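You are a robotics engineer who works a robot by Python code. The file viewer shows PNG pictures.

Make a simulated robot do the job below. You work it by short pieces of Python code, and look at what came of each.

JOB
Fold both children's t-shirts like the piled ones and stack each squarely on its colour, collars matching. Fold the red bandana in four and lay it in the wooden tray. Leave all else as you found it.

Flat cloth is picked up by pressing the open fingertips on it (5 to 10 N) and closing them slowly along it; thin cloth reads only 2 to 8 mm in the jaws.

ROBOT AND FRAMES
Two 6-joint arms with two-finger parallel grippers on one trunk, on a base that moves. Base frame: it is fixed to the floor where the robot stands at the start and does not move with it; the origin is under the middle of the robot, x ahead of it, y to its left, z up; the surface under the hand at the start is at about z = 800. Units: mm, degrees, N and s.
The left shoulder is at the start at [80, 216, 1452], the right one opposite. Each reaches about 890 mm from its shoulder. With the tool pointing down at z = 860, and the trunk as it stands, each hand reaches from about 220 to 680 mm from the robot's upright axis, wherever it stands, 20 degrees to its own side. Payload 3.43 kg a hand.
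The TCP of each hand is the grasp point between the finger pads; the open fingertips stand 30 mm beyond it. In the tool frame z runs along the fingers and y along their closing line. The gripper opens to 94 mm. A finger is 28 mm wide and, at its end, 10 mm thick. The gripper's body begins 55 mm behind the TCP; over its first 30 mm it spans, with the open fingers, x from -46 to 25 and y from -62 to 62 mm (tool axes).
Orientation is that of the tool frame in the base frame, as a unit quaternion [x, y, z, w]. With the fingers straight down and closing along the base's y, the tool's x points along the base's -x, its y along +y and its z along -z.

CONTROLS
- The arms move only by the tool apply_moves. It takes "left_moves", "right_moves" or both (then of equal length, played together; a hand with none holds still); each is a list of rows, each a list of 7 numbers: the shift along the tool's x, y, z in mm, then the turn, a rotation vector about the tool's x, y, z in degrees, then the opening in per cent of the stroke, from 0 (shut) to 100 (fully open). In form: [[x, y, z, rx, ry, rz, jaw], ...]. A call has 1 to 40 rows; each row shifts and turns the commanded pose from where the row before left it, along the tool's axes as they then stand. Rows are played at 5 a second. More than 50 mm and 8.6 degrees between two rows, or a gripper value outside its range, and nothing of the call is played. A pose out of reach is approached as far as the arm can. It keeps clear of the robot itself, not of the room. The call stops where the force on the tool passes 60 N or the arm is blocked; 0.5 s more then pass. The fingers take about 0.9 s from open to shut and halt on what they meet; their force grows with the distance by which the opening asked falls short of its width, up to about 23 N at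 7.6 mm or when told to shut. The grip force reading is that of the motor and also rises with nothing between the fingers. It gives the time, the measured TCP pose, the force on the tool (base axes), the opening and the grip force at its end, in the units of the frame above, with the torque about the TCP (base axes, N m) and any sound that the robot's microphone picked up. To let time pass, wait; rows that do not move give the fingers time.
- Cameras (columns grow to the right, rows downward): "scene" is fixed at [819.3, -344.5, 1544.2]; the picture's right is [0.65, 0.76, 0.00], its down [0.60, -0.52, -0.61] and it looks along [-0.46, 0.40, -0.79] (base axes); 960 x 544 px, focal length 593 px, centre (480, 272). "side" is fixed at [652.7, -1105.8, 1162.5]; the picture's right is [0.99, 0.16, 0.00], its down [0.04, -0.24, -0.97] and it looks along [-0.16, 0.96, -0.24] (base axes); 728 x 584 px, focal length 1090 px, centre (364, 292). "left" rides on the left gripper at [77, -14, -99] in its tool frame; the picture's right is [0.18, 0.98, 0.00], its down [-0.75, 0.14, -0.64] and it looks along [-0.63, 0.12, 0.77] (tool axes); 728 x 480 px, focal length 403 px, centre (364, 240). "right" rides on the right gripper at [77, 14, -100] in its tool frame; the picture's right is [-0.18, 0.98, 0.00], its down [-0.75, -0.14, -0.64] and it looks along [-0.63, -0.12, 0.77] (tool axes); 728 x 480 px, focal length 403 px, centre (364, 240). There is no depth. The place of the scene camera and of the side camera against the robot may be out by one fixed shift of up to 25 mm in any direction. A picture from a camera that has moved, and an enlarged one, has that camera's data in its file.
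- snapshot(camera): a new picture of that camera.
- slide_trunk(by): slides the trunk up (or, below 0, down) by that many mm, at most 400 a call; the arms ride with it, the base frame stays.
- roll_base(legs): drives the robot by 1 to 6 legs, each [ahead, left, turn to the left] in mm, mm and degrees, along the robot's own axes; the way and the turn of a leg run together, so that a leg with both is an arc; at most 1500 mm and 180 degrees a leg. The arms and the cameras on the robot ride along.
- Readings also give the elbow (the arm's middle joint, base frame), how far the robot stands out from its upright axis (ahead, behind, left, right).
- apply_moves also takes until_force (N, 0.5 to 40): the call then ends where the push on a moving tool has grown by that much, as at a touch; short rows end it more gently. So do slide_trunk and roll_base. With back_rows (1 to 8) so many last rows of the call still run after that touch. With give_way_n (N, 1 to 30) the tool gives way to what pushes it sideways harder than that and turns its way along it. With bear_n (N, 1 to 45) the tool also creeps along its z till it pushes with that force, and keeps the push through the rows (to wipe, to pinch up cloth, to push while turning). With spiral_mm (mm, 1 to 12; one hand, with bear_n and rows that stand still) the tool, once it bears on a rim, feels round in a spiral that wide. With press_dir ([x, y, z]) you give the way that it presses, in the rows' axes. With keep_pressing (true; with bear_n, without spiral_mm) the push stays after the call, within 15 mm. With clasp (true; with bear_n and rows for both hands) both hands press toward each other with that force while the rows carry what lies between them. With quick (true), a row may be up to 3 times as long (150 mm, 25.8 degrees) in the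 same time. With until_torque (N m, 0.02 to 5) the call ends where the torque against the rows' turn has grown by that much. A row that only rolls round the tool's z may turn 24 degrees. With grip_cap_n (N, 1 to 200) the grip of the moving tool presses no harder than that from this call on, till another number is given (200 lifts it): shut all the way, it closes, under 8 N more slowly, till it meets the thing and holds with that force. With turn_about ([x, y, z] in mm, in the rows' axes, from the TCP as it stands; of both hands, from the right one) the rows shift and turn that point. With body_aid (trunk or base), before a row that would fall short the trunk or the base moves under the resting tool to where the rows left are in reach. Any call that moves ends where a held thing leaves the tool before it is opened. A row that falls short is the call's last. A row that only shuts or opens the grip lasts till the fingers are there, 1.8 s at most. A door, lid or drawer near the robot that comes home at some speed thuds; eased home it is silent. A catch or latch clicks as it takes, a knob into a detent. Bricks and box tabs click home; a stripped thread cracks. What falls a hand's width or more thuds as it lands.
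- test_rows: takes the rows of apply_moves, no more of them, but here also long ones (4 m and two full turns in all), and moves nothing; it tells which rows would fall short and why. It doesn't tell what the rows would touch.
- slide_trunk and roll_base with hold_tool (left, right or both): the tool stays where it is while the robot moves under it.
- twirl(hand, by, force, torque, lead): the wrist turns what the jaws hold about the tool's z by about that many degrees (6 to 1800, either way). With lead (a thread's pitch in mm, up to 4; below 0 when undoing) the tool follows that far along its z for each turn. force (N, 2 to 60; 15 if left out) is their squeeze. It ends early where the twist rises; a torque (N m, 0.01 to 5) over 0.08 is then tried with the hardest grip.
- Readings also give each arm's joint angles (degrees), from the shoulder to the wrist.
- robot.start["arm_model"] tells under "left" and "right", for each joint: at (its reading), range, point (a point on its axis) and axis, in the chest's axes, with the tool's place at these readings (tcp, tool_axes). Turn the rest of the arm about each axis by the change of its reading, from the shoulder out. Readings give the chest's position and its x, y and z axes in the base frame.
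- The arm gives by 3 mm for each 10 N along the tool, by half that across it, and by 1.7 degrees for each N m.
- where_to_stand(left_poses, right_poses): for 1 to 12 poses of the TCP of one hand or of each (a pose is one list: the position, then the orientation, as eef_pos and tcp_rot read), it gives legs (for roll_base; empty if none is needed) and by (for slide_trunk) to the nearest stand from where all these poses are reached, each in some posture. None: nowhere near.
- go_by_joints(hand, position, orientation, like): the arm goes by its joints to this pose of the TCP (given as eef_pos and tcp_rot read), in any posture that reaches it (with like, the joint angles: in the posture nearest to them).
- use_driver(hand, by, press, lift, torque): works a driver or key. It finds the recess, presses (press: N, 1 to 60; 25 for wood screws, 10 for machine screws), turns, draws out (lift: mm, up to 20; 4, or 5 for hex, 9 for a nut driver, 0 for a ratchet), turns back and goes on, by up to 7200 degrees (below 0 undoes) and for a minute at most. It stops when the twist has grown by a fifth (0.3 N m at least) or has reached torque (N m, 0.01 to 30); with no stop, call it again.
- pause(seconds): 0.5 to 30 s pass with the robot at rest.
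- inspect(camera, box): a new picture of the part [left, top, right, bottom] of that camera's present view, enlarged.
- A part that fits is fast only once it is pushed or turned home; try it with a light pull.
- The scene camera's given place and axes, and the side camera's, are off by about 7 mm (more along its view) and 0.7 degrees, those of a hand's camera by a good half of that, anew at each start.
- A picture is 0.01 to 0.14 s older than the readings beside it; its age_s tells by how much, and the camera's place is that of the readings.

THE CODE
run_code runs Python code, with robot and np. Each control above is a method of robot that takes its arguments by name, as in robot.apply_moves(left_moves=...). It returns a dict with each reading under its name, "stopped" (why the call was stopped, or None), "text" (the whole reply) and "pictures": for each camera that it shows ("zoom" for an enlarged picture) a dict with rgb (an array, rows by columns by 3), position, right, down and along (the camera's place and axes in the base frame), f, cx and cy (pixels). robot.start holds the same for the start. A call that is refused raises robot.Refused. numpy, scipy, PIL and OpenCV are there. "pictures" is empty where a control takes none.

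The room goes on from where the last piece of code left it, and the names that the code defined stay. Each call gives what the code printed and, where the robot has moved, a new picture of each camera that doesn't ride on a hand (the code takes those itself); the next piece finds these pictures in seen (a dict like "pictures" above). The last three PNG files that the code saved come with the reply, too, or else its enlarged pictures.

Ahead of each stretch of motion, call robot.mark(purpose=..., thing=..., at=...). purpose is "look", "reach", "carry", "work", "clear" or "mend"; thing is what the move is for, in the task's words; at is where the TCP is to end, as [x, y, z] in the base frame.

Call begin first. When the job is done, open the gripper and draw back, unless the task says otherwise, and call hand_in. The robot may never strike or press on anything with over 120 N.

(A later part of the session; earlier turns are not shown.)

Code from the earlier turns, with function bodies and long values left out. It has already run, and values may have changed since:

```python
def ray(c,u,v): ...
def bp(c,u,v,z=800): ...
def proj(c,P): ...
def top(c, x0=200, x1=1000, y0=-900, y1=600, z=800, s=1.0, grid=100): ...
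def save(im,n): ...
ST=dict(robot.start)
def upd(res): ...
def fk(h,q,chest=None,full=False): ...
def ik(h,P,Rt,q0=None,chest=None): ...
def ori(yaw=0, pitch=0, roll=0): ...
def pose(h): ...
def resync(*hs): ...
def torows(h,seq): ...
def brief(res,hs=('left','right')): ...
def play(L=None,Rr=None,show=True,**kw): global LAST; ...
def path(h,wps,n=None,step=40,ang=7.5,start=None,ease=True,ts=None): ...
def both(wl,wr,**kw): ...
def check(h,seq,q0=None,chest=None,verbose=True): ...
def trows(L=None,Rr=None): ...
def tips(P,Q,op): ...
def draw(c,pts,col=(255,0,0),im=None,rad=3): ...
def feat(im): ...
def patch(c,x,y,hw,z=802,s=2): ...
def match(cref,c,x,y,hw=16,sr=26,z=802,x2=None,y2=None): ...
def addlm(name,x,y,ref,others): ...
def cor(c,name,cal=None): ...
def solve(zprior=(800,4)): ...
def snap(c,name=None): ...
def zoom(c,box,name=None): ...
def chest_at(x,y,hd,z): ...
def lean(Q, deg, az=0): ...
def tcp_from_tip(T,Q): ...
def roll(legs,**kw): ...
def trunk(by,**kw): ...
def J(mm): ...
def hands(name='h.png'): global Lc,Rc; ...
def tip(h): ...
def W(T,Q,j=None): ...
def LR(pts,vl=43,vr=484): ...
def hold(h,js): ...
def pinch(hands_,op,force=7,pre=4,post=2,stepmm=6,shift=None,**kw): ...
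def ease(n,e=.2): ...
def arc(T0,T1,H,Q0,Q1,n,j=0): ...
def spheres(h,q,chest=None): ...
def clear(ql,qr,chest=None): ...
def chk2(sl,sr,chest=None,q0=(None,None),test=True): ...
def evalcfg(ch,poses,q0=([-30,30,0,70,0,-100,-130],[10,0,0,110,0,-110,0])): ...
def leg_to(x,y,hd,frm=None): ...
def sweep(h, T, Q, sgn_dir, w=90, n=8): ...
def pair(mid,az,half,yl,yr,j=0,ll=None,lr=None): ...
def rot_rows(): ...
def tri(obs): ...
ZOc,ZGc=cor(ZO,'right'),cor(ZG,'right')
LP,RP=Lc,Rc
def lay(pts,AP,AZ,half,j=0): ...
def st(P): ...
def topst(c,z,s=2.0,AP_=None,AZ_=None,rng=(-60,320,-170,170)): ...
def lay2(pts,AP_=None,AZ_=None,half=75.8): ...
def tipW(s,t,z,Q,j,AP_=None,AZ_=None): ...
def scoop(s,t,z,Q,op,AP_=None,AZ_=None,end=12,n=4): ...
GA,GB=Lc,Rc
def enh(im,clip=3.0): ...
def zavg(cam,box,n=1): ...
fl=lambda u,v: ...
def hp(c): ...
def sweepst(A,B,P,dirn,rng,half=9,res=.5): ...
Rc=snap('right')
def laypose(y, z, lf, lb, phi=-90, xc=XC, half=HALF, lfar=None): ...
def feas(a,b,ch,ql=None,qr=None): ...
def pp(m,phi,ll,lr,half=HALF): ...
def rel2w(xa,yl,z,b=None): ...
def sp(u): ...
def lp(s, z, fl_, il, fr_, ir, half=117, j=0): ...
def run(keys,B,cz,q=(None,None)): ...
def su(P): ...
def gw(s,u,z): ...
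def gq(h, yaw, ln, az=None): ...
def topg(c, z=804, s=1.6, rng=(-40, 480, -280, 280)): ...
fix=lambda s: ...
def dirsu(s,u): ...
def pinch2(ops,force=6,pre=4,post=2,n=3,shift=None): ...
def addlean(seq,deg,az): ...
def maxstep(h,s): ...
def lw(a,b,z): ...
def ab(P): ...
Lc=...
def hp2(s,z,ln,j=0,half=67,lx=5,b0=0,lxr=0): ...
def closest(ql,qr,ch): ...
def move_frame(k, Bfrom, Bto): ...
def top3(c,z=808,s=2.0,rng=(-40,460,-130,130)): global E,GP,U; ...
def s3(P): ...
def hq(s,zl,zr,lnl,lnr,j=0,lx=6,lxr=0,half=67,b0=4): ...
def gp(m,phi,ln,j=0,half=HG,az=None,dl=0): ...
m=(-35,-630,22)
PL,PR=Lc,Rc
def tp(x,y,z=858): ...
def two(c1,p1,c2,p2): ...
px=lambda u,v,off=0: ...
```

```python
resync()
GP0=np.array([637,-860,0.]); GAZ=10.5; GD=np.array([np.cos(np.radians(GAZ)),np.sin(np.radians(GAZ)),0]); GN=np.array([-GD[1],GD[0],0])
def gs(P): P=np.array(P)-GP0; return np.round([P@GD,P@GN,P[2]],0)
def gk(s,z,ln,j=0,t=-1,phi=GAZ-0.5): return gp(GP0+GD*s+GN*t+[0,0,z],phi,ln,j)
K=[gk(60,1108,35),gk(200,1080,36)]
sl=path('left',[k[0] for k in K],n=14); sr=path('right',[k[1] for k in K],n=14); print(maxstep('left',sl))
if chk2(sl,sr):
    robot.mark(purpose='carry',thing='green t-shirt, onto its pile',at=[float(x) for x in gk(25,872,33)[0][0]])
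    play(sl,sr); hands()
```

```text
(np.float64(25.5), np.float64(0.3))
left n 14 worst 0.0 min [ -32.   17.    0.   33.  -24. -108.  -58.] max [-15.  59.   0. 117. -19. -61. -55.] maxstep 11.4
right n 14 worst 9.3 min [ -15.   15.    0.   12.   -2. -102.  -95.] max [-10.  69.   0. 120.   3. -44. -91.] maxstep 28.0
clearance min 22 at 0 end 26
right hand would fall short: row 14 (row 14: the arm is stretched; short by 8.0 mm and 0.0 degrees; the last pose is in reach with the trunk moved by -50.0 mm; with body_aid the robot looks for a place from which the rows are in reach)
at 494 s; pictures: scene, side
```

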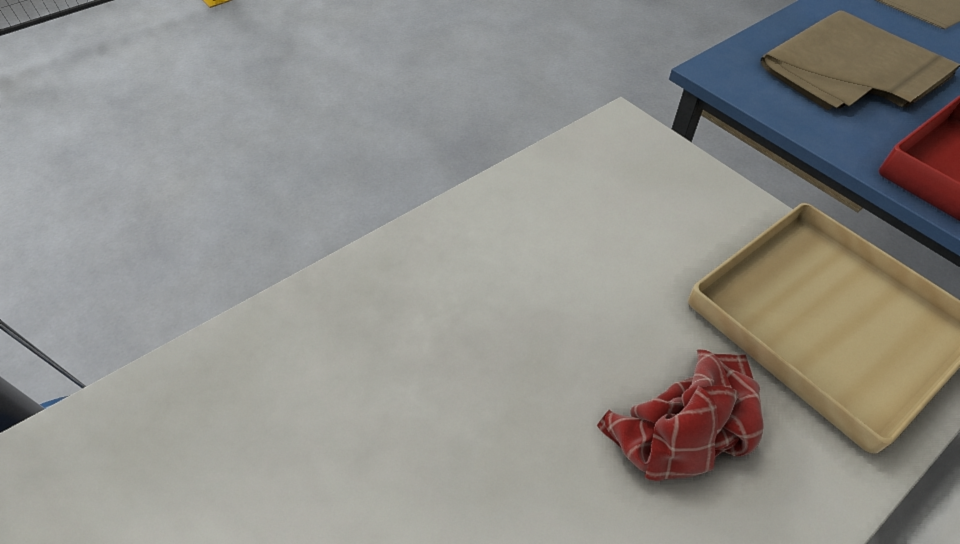

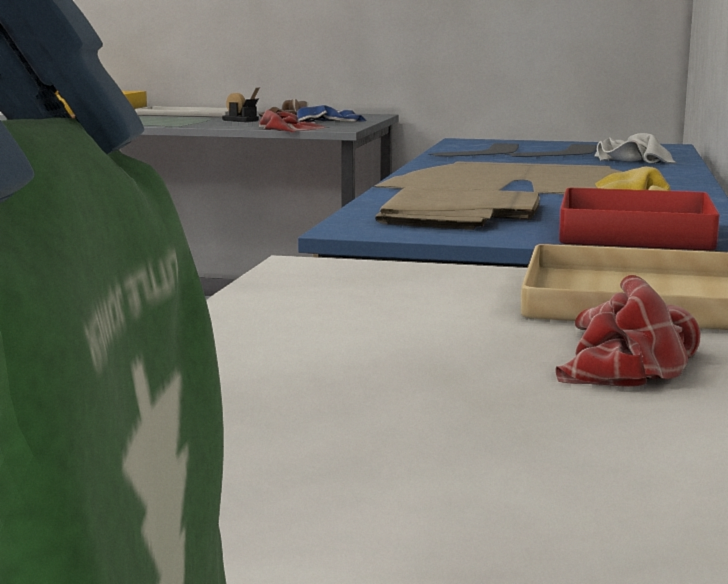

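```python
K=[gk(60,1108,40),gk(194,1080,48)]
sl=path('left',[k[0] for k in K],n=15); sr=path('right',[k[1] for k in K],n=15)
if chk2(sl,sr):
    robot.mark(purpose='carry',thing='green t-shirt, onto its pile',at=[float(x) for x in gk(25,872,33)[0][0]])
    play(sl,sr); hands()
```

```text
left n 15 worst 0.0 min [ -32.   17.    0.   50.  -28. -107.  -57.] max [-17.  47.   0. 117. -23. -57. -51.] maxstep 7.0
right n 15 worst 0.0 min [ -15.   15.    0.   40.   -2. -102.  -95.] max [-10.  52.   0. 120.   4. -45. -91.] maxstep 10.0
clearance min 22 at 0 end 26
every row is in reach
t 498.4 stopped: None
  left [ 794.9 -764.3 1099.1] z-ax [ 0.73  0.13 -0.67] y-ax [0.66 0.11 0.74] F [0.8, -0.6, -1.0] open 6.4 grip 17.5 q [-17.5, 47.2, 0.0, 50.2, -28.1, -57.3, -51.2] err [ 0.2  1.2 -1. ]
  right [ 817.1 -891.4 1099.8] z-ax [ 0.73  0.13 -0.67] y-ax [-0.66 -0.12 -0.74] F [0.0, 0.9, -1.4] open 8.0 grip 7.4 q [-11.2, 52.2, 0.0, 40.7, 3.8, -45.3, -95.3] err [-0.2  2.1 -0.3]
at 499 s; pictures: scene, side, h.png
```

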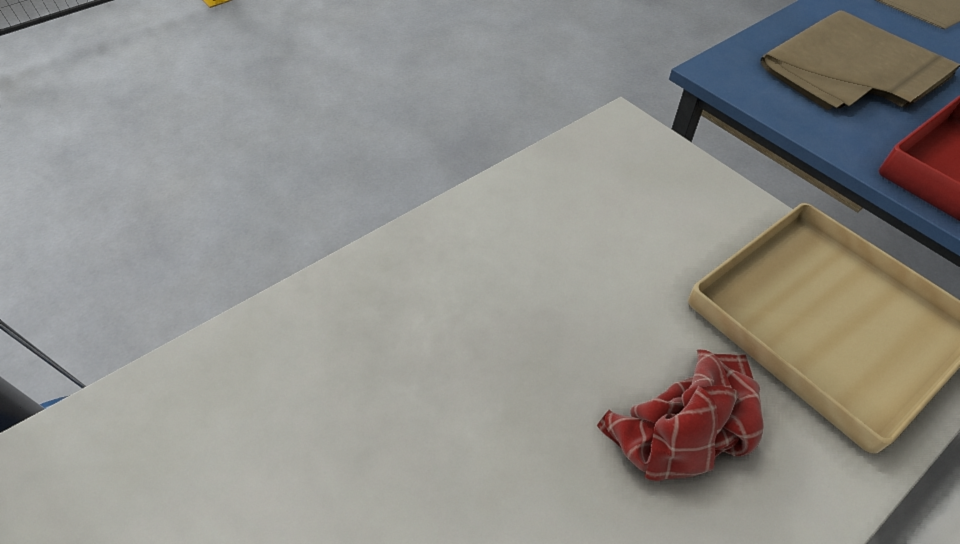

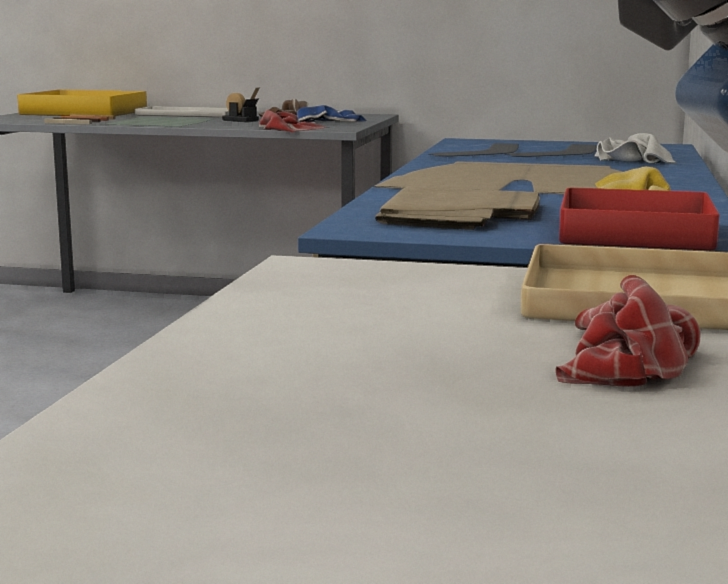

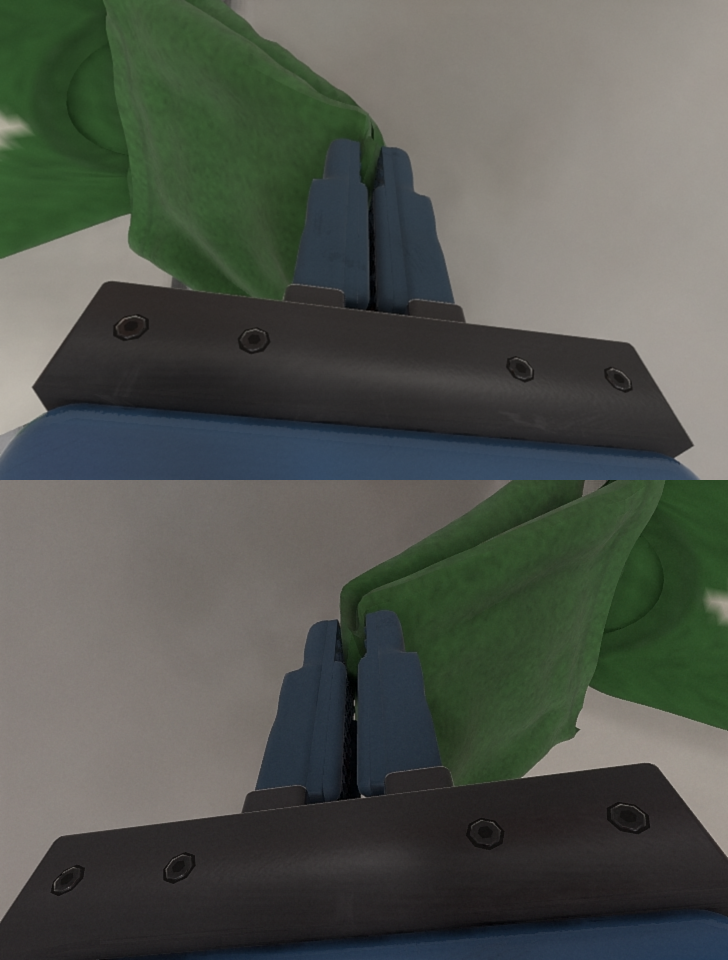

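```python
hands()
for a,b in [((131,246),(660,2)),((108,5),(577,255)),((120,120),(615,110))]:
    X,r=tri([(Lc,a),(Rc,b)]); print(gs(X),r)
for z in (880,890,900):
    print(z,gs(bp(Lc,131,246,z)),gs(bp(Rc,577,255,z)),gs(bp(Lc,122,110,z)),gs(bp(Rc,612,120,z)),gs(bp(Rc,582,5,z)))
```

```text
[163. -75. 914.] [2.2 2.2]
[174.  82. 927.] [4. 4.]
[187.  -2. 875.] [3.6 3.6]
880 [ 176. -106.  880.] [186. 125. 880.] [192.   7. 880.] [182.   2. 880.] [212. -65. 880.]
890 [173. -97. 890.] [183. 116. 890.] [188.  12. 890.] [179.  -3. 890.] [207. -67. 890.]
900 [170. -88. 900.] [179. 106. 900.] [184.  17. 900.] [175.  -8. 900.] [203. -70. 900.]
at 500 s; pictures: h.png
```

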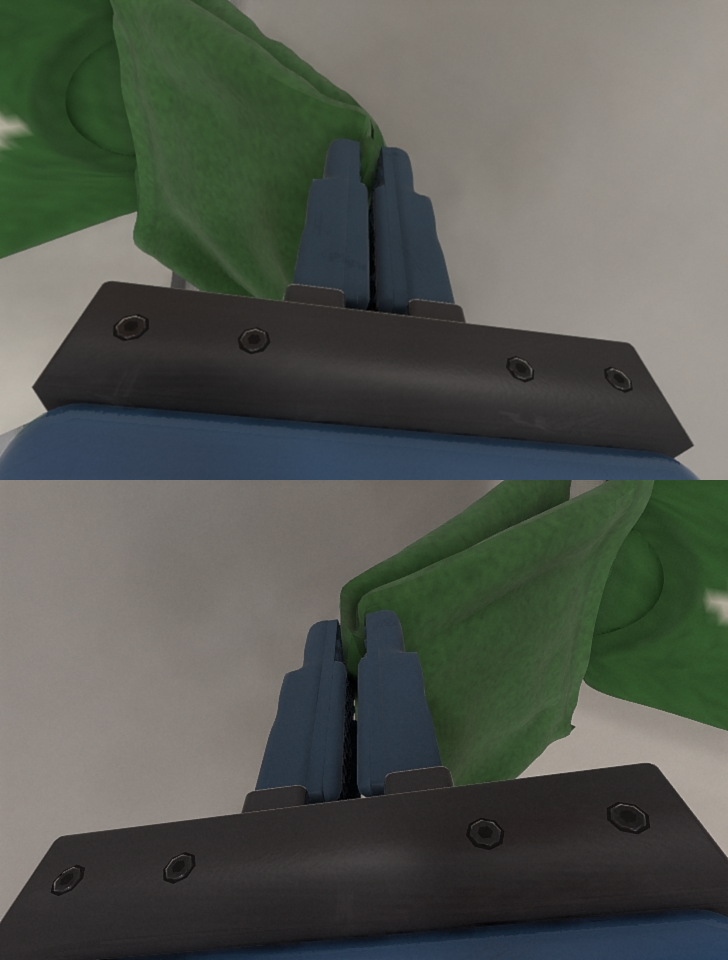

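```python
print(gs(tip('left')),gs(tip('right')))
```

```text
[ 195.   65. 1079.] [ 194.  -64. 1080.]
at 500 s; pictures: none, as the robot has not moved
```

```python
hands('h.png')
```

```text
at 500 s; pictures: h.png
```

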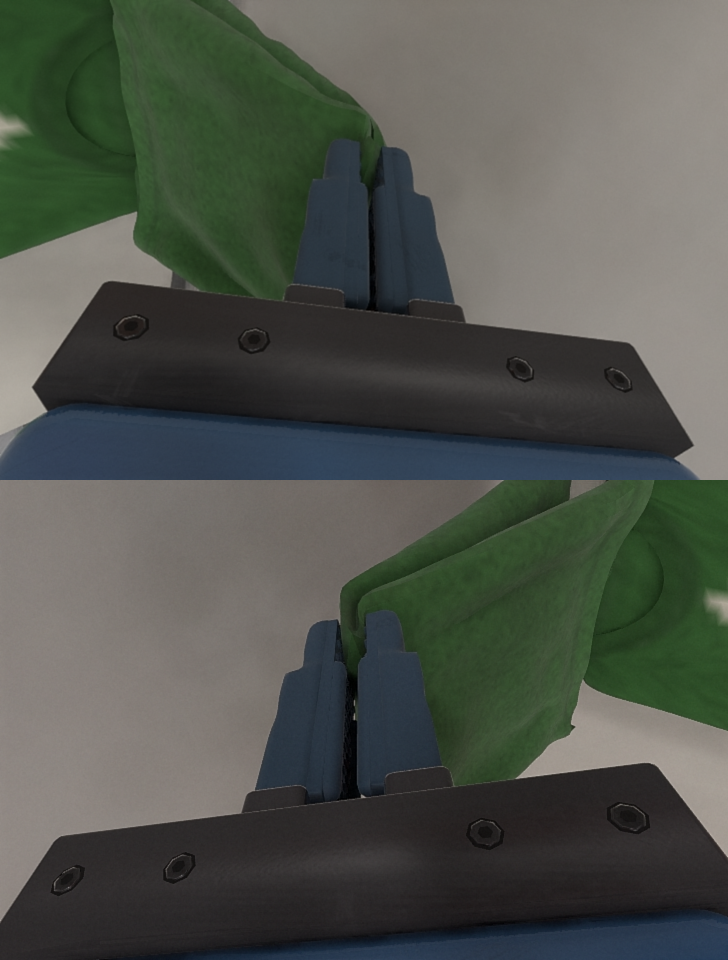

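```python
resync()
ks=[gk(193,1066,48),gk(166,1047,48),gk(126,1016,47),gk(78,960,44),gk(44,905,39),gk(31,879,35)]
sl,sr=both([k[0] for k in ks],[k[1] for k in ks],step=17,ang=4)
print(len(sl),maxstep('left',sl),maxstep('right',sr))
ok=chk2(sl,sr); print(ok)
if ok:
    robot.mark(purpose='carry',thing='green t-shirt',at=[float(v) for v in (sl[-1][0]+sr[-1][0])/2])
    play(sl,sr); hands('h.png')
    save(np.hstack([topst(Lc,880,2.0,GP0,GAZ,(-60,300,-170,170)),topst(Rc,880,2.0,GP0,GAZ,(-60,300,-170,170))]),'t.png')
```

```text
16 (np.float64(19.5), np.float64(2.4)) (np.float64(19.6), np.float64(2.4))
left n 16 worst 0.0 min [-25.  27.   0.  48. -30. -60. -50.] max [-18.  47.   0.  64. -26. -55. -41.] maxstep 5.1
right n 16 worst 0.0 min [-11.  26.   0.  39.   4. -50. -96.] max [-10.  52.   0.  64.   4. -42. -95.] maxstep 7.9
clearance min 26 at 0 end 26
every row is in reach
True
t 503.3 stopped: None
  left [ 639.6 -795.6  905.9] z-ax [ 0.57  0.1  -0.82] y-ax [0.81 0.14 0.57] F [0.9, -1.7, 1.6] open 6.4 grip 17.6 q [-25.2, 27.9, 0.0, 55.0, -25.9, -57.4, -40.8] err [ 0.2 -1.3  2.3]
  right [ 662.2 -921.5  904.3] z-ax [ 0.57  0.1  -0.82] y-ax [-0.8  -0.14 -0.58] F [-0.1, 0.3, 0.6] open 8.0 grip 7.8 q [-10.1, 26.1, 0.0, 57.6, 3.7, -48.5, -96.1] err [0.2 0.8 0.7]
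at 503 s; pictures: scene, side, h.png, t.png
```

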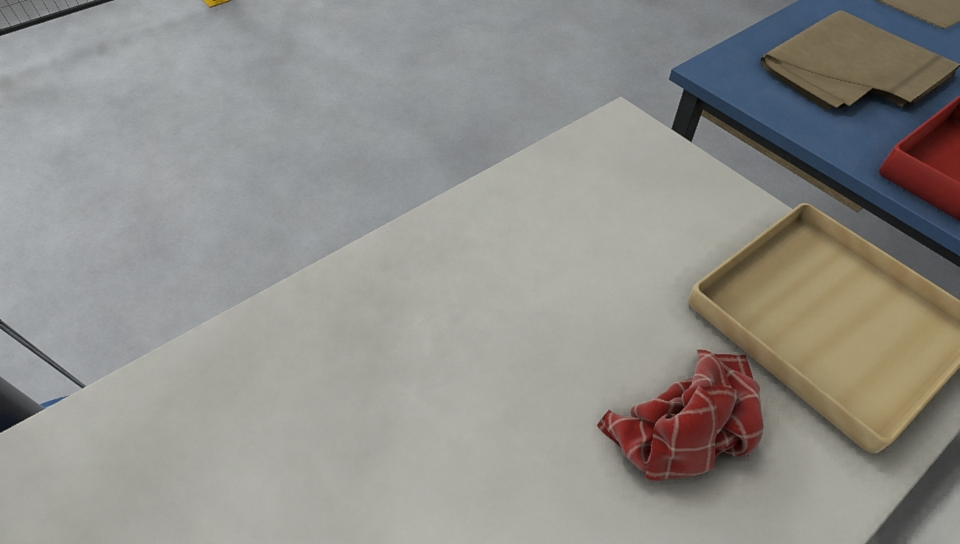

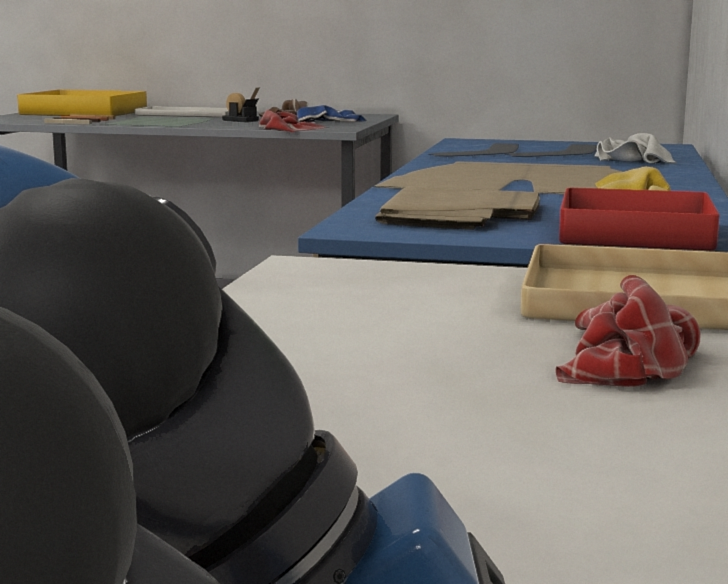

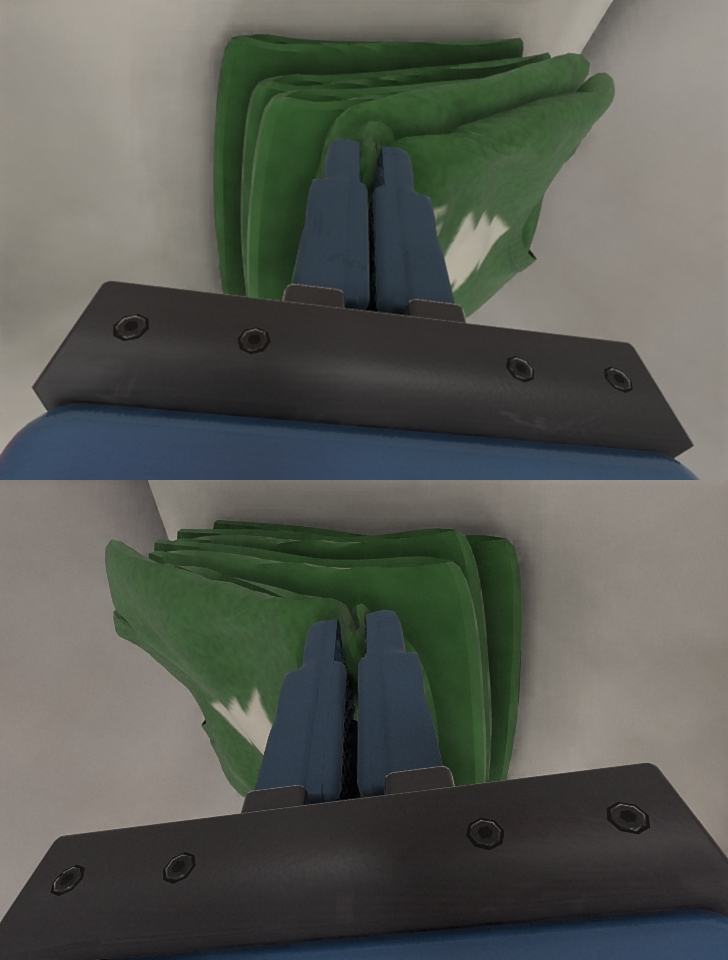

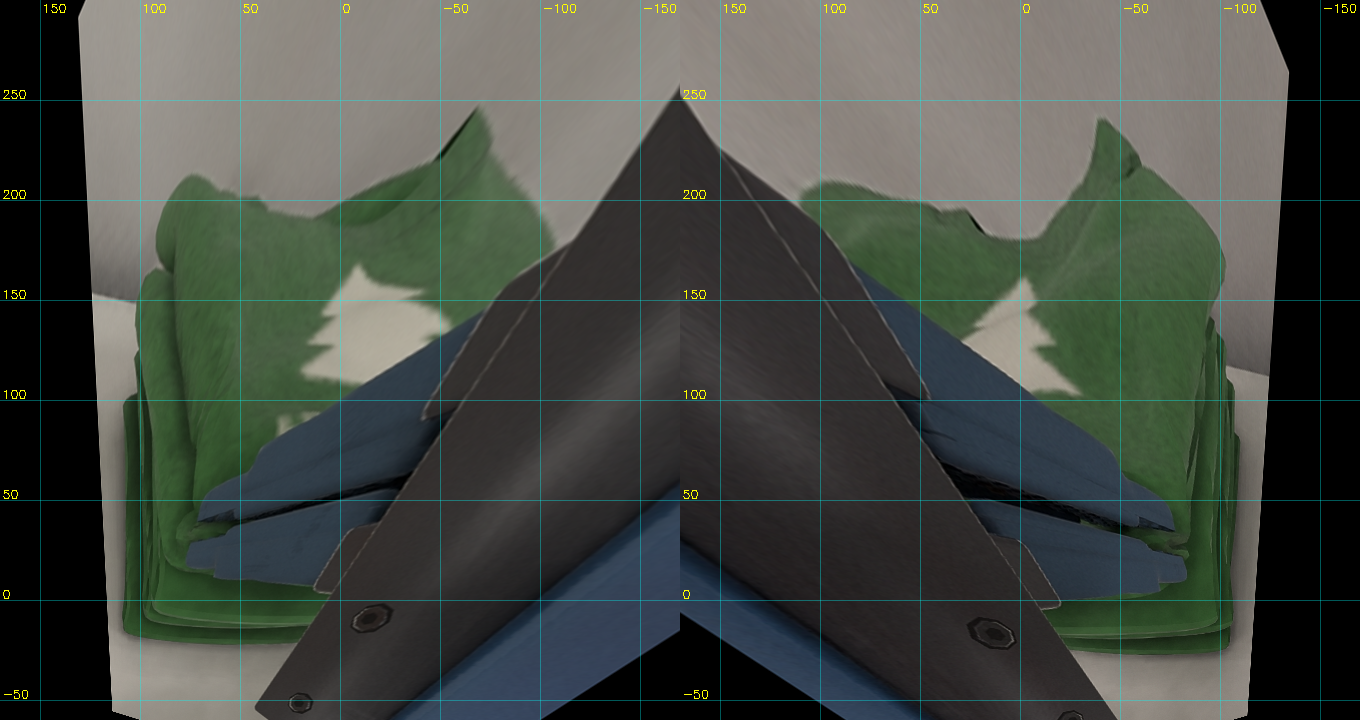

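```python
X,r_=tri([(Lc,(535,257)),(Rc,(115,152))]); print('right neck',gs(X),r_)
a=zoom('left',[200,10,640,330]); b=zoom('right',[90,20,530,340])
save(enh(a['rgb']),'a.png'); save(enh(b['rgb']),'b.png'); print(a['rgb'].shape)
for nm,c,uv in [('L far top',Lc,(612,80)),('L far hem',Lc,(586,58)),('L pile far',Lc,(549,56)),('L pile near',Lc,(272,96)),('R far top',Rc,(107,62)),('R pile far',Rc,(155,62)),('R pile near',Rc,(462,84))]:
    print(nm,[tuple(gs(bp(c,*uv,z))) for z in (860,875,890,905)])
```

```text
right neck [219. -49. 887.] [0.2 0.2]
(480, 728, 3)
L far top [(np.float64(248.0), np.float64(77.0), np.float64(860.0)), (np.float64(210.0), np.float64(85.0), np.float64(875.0)), (np.float64(172.0), np.float64(93.0), np.float64(890.0)), (np.float64(134.0), np.float64(100.0), np.float64(905.0))]
L far hem [(np.float64(199.0), np.float64(92.0), np.float64(860.0)), (np.float64(167.0), np.float64(98.0), np.float64(875.0)), (np.float64(135.0), np.float64(104.0), np.float64(890.0)), (np.float64(103.0), np.float64(110.0), np.float64(905.0))]
L pile far [(np.float64(159.0), np.float64(94.0), np.float64(860.0)), (np.float64(133.0), np.float64(100.0), np.float64(875.0)), (np.float64(106.0), np.float64(105.0), np.float64(890.0)), (np.float64(79.0), np.float64(111.0), np.float64(905.0))]
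L pile near [(np.float64(6.0), np.float64(84.0), np.float64(860.0)), (np.float64(-2.0), np.float64(91.0), np.float64(875.0)), (np.float64(-9.0), np.float64(98.0), np.float64(890.0)), (np.float64(-17.0), np.float64(105.0), np.float64(905.0))]
R far top [(np.float64(226.0), np.float64(-94.0), np.float64(860.0)), (np.float64(188.0), np.float64(-99.0), np.float64(875.0)), (np.float64(150.0), np.float64(-105.0), np.float64(890.0)), (np.float64(112.0), np.float64(-111.0), np.float64(905.0))]
R pile far [(np.float64(170.0), np.float64(-94.0), np.float64(860.0)), (np.float64(139.0), np.float64(-100.0), np.float64(875.0)), (np.float64(109.0), np.float64(-106.0), np.float64(890.0)), (np.float64(79.0), np.float64(-111.0), np.float64(905.0))]
R pile near [(np.float64(-2.0), np.float64(-90.0), np.float64(860.0)), (np.float64(-9.0), np.float64(-96.0), np.float64(875.0)), (np.float64(-17.0), np.float64(-102.0), np.float64(890.0)), (np.float64(-24.0), np.float64(-109.0), np.float64(905.0))]
at 503 s; pictures: a.png, b.png
```

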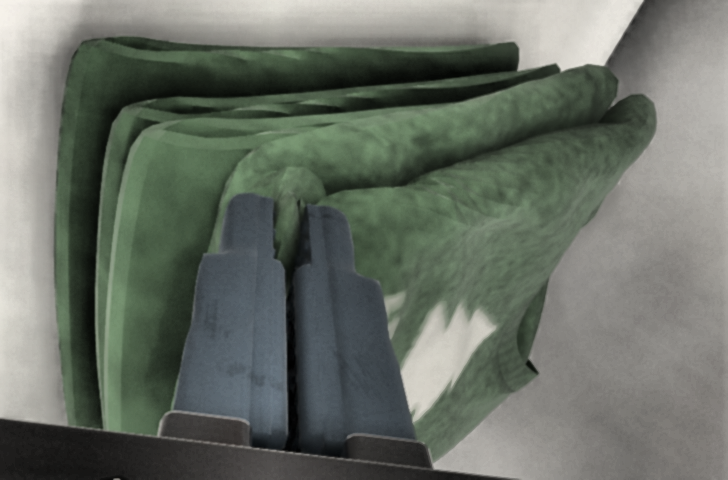

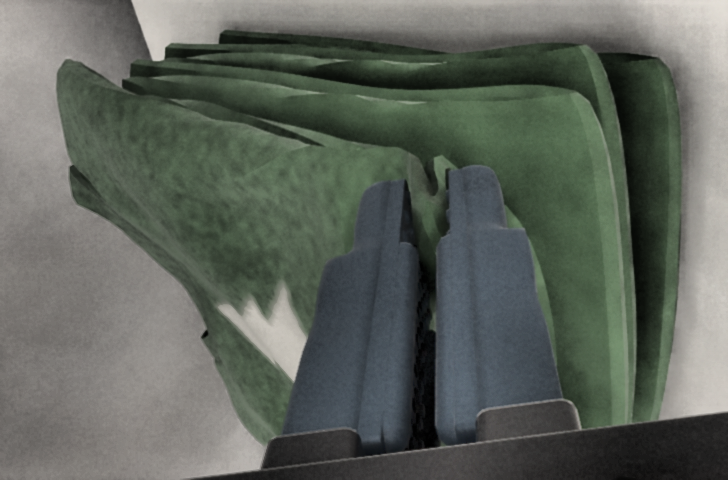

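```python
ks=[gk(26,873,37,t=-1.5),gk(21,870,39,t=-2)]
sl,sr=both([k[0] for k in ks],[k[1] for k in ks],n=4)
print(len(sl),maxstep('left',sl),maxstep('right',sr))
ok=chk2(sl,sr); print(ok)
if ok:
    robot.mark(purpose='carry',thing='green t-shirt',at=[float(v) for v in (sl[-1][0]+sr[-1][0])/2])
    play(sl,sr); hands('h.png')
    print(gs(tip('left')),gs(tip('right')))
    save(np.hstack([topst(Lc,880,2.0,GP0,GAZ,(-60,300,-170,170)),topst(Rc,880,2.0,GP0,GAZ,(-60,300,-170,170))]),'t.png')
```

```text
Traceback (most recent call last):
  File "code185", line 2, in <module>
    sl,sr=both([k[0] for k in ks],[k[1] for k in ks],n=4)
          ~~~~^^^^^^^^^^^^^^^^^^^^^^^^^^^^^^^^^^^^^^^^^^^
  File "code5", line 64, in both
    return path('left',wl,n=n,**kw),path('right',wr,n=n,**kw)
           ~~~~^^^^^^^^^^^^^^^^^^^^
TypeError: path() got multiple values for keyword argument 'n'
at 503 s; pictures: none, as the robot has not moved
```

```python
sl=path('left',[k[0] for k in ks],n=4); sr=path('right',[k[1] for k in ks],n=4)
print(len(sl),maxstep('left',sl),maxstep('right',sr))
ok=chk2(sl,sr); print(ok)
if ok:
    robot.mark(purpose='carry',thing='green t-shirt',at=[float(v) for v in (sl[-1][0]+sr[-1][0])/2])
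    play(sl,sr); hands('h.png')
    print(gs(tip('left')),gs(tip('right')))
    save(np.hstack([topst(Lc,880,2.0,GP0,GAZ,(-60,300,-170,170)),topst(Rc,880,2.0,GP0,GAZ,(-60,300,-170,170))]),'t.png')
```

```text
4 (np.float64(5.6), np.float64(1.3)) (np.float64(5.6), np.float64(1.3))
left n 4 worst 0.0 min [-27.  25.   0.  54. -31. -56. -40.] max [-25.  28.   0.  55. -27. -54. -36.] maxstep 1.8
right n 4 worst 0.0 min [-10.  22.   0.  57.   4. -48. -97.] max [-10.  26.   0.  60.   5. -44. -96.] maxstep 1.8
clearance min 26 at 0 end 26
every row is in reach
True
t 504.6 stopped: None
  left [ 629.6 -798.4  898.3] z-ax [ 0.63  0.11 -0.77] y-ax [0.76 0.13 0.63] F [3.3, -1.3, 5.5] open 6.7 grip 18.3 q [-26.9, 25.3, 0.0, 56.2, -31.1, -54.1, -36.0] err [ 1.5 -1.   5. ]
  right [ 651.9 -923.9  895.5] z-ax [ 0.63  0.11 -0.77] y-ax [-0.76 -0.13 -0.64] F [0.4, 0.6, 4.2] open 9.0 grip 8.6 q [-9.7, 22.4, 0.0, 60.2, 4.8, -43.2, -97.1] err [1.2 1.5 2.2]
[ 23.  62. 875.] [ 22. -66. 872.]
at 505 s; pictures: scene, side, h.png, t.png
```

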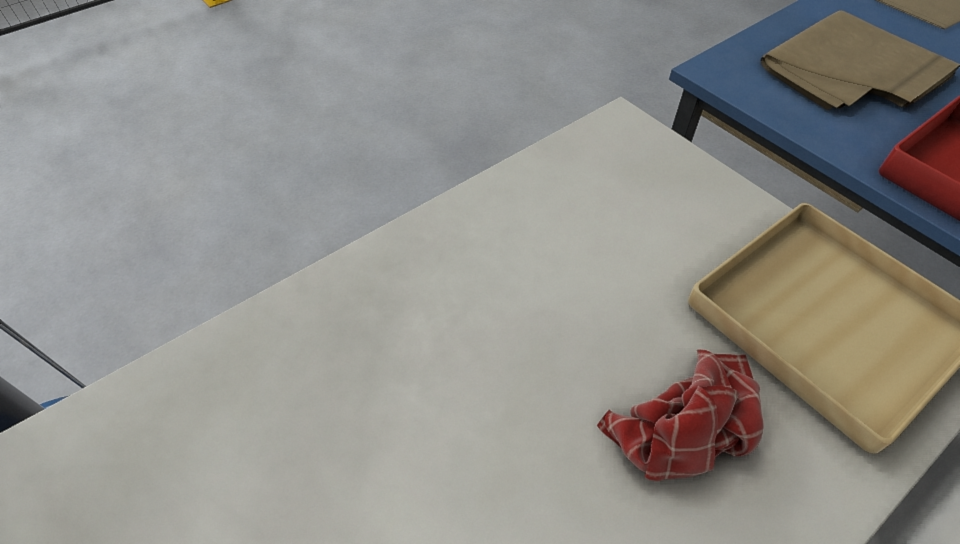

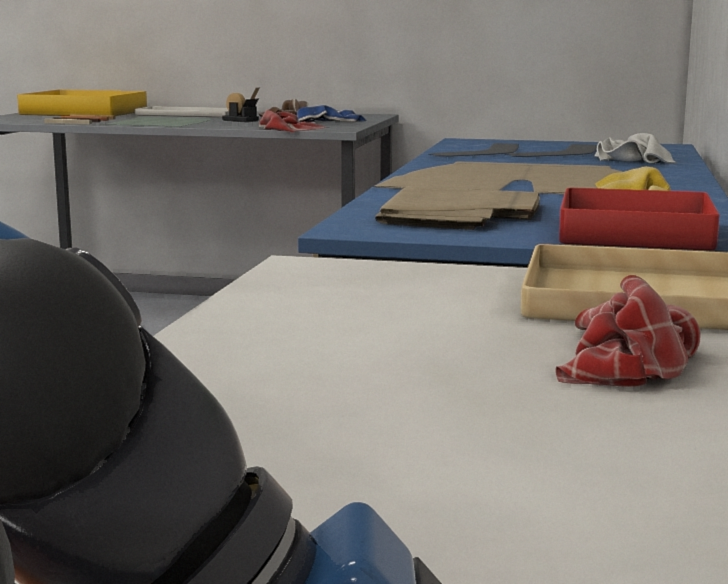

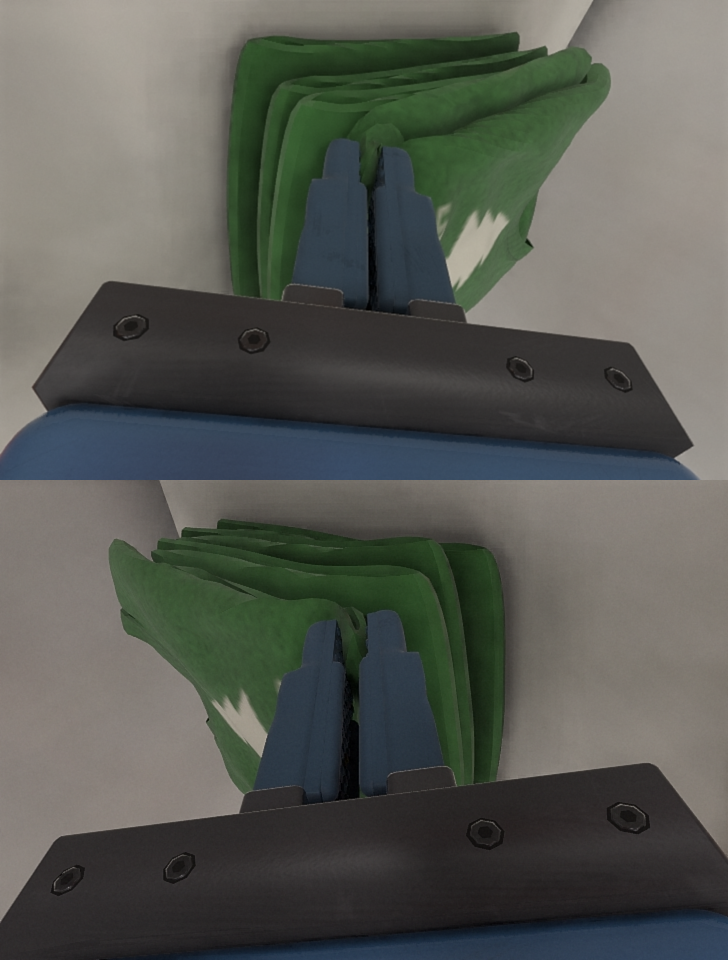

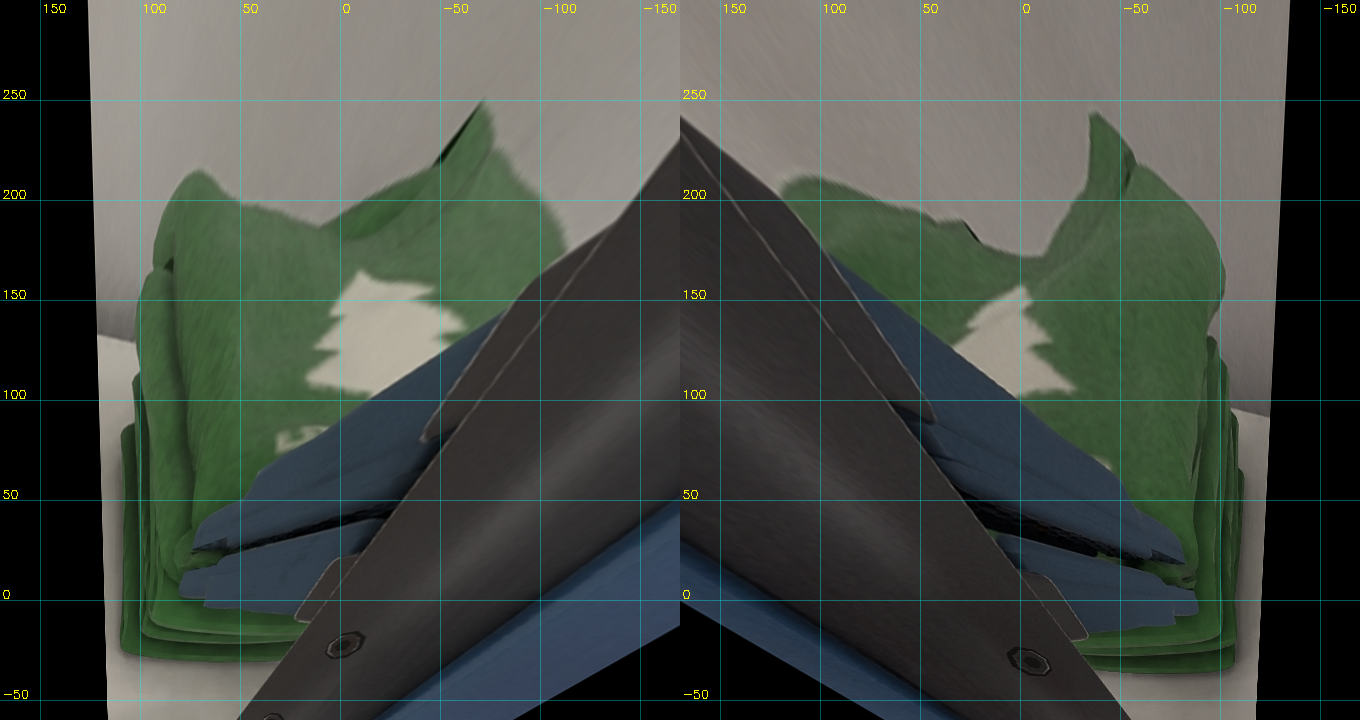

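```python
X,r_=tri([(Lc,(531,246)),(Rc,(121,131))]); print('right neck',gs(X),r_)
pts=[(21,874,39,14),(20,877,39,19),(17,879,39,20),(9,880,39,20),(-2,880,39,20),(-14,880,39,20),(-26,883,39,20),(-37,893,37,20),(-42,912,33,20),(-38,940,28,22),(-25,968,24,25),(-10,990,21,28),(0,1000,20,30)]
ks=[gk(s,z,l,J(j),t=-2) for s,z,l,j in pts]
sl=[k[0] for k in ks]; sr=[k[1] for k in ks]
print(len(sl),maxstep('left',sl),maxstep('right',sr))
ok=chk2(sl,sr); print(ok)
if ok:
    robot.mark(purpose='clear',thing='green t-shirt',at=[float(v) for v in (sl[-1][0]+sr[-1][0])/2])
    play(sl,sr); hands('h.png')
    save(np.hstack([topst(Lc,880,2.0,GP0,GAZ,(-60,300,-170,170)),topst(Rc,880,2.0,GP0,GAZ,(-60,300,-170,170))]),'t.png')
```

```text
right neck [225. -55. 882.] [2.2 2.2]
13 (np.float64(32.5), np.float64(5.0)) (np.float64(32.5), np.float64(5.0))
left n 13 worst 0.0 min [-31.  17.   0.  56. -31. -91. -54.] max [-24.  31.   0.  80. -12. -54. -36.] maxstep 8.0
right n 13 worst 0.0 min [-10.  12.   0.  61.   2. -88. -97.] max [ -9.  30.   0.  85.   5. -44. -94.] maxstep 10.2
clearance min 26 at 12 end 26
every row is in reach
True
t 508.4 stopped: None
  left [ 616.6 -800.7 1029.4] z-ax [ 0.34  0.06 -0.94] y-ax [0.92 0.17 0.34] F [0.4, -0.9, -0.4] open 28.2 grip 0.1 q [-23.7, 31.1, 0.0, 76.7, -12.4, -91.8, -53.3] err [ 0.6 -1.   1.2]
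  right [ 639.4 -927.3 1026.6] z-ax [ 0.34  0.06 -0.94] y-ax [-0.92 -0.16 -0.35] F [-0.5, 0.8, -0.9] open 28.2 grip 0.0 q [-10.1, 30.2, 0.0, 77.6, 1.6, -87.5, -94.1] err [ 0.9  0.5 -1.6]
at 508 s; pictures: scene, side, h.png, t.png
```

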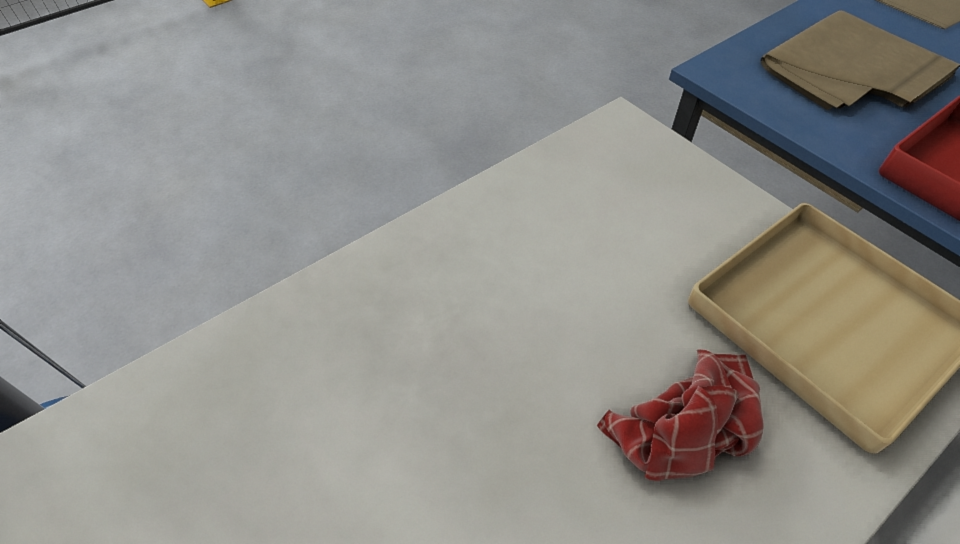

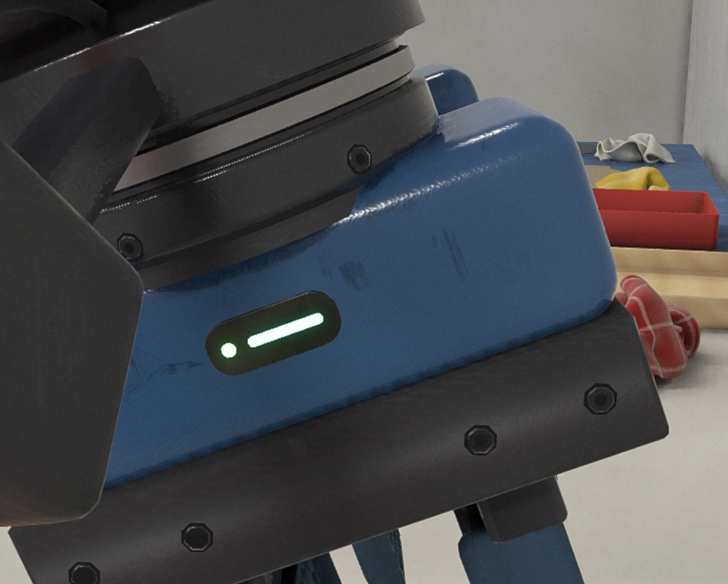

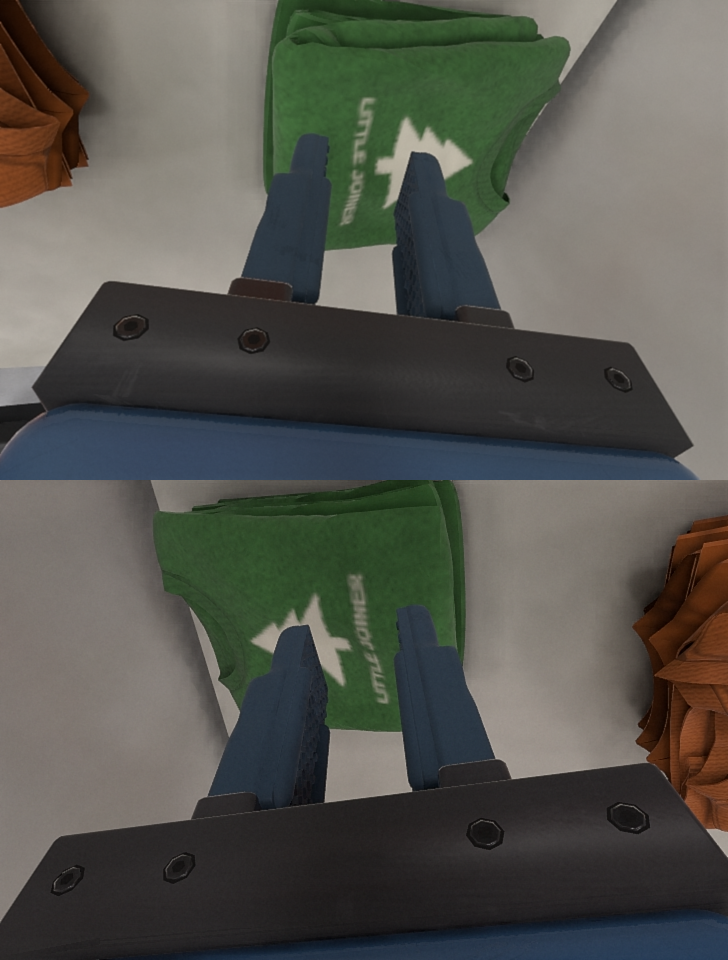

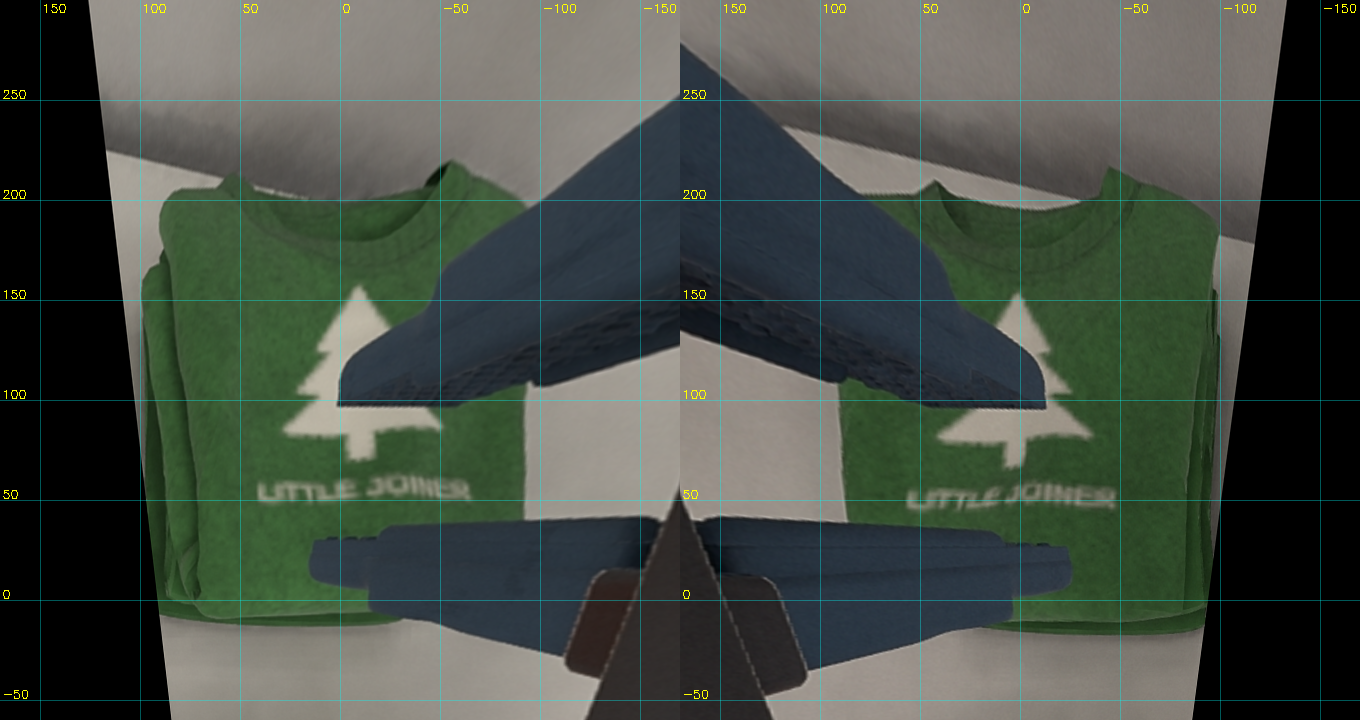

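```python
for nm,a,b in [('right neck',(508,197),(163,106)),('left neck',(559,90),(220,197)),('tree top',(473,160),(251,160))]:
    X,r_=tri([(Lc,a),(Rc,b)]); print(nm,gs(X),r_)
a=zoom('left',[240,0,620,250]); b=zoom('right',[500,20,728,380]); c=zoom('left',[0,0,200,230])
save(enh(a['rgb']),'a.png'); save(enh(b['rgb']),'b.png'); save(enh(c['rgb']),'c.png')
```

```text
right neck [215. -48. 880.] [0.2 0.2]
left neck [223.  50. 868.] [2.3 2.3]
tree top [149.  -3. 886.] [1.8 1.8]
at 508 s; pictures: a.png, b.png, c.png
```

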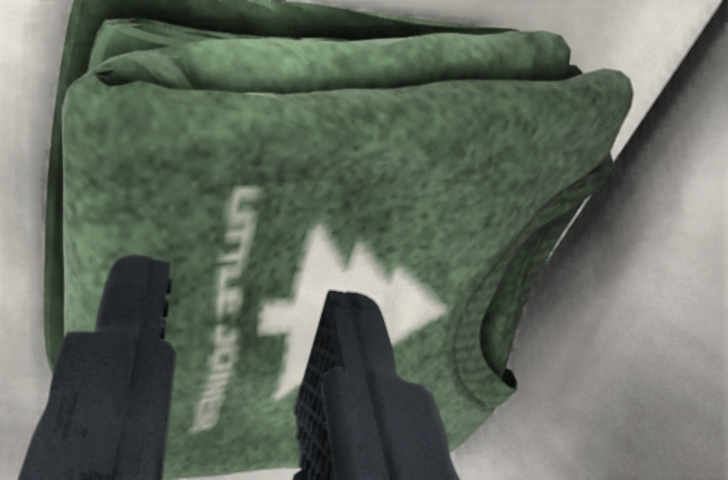

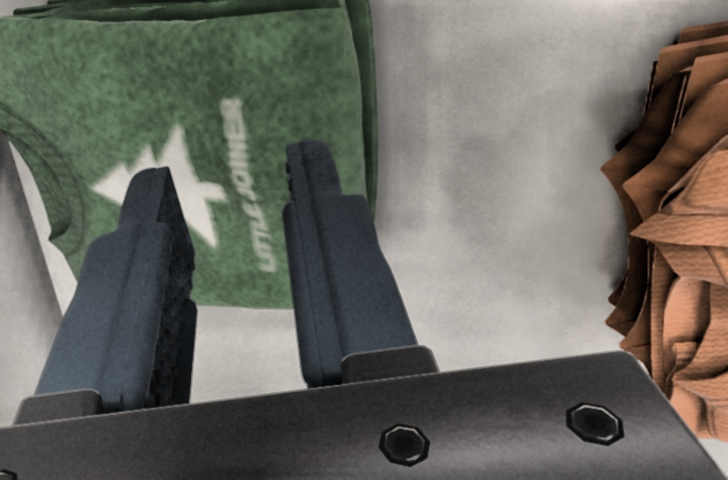

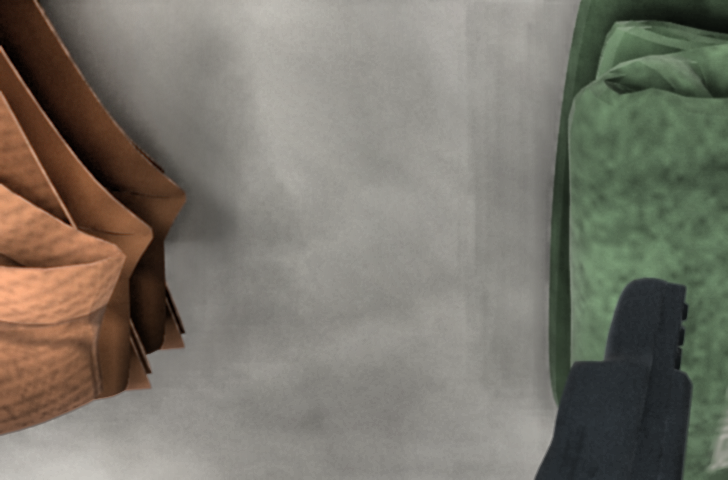

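```python
Sz=zoom('scene',[585,335,785,495]); save(Sz['rgb'],'a.png'); print(Sz['rgb'].shape)
z1=zoom('scene',[590,390,690,465]); save(enh(z1['rgb'],2),'b.png')
z2=zoom('scene',[675,335,785,415]); save(enh(z2['rgb'],2),'c.png')
```

```text
(544, 960, 3)
at 508 s; pictures: a.png, b.png, c.png
```

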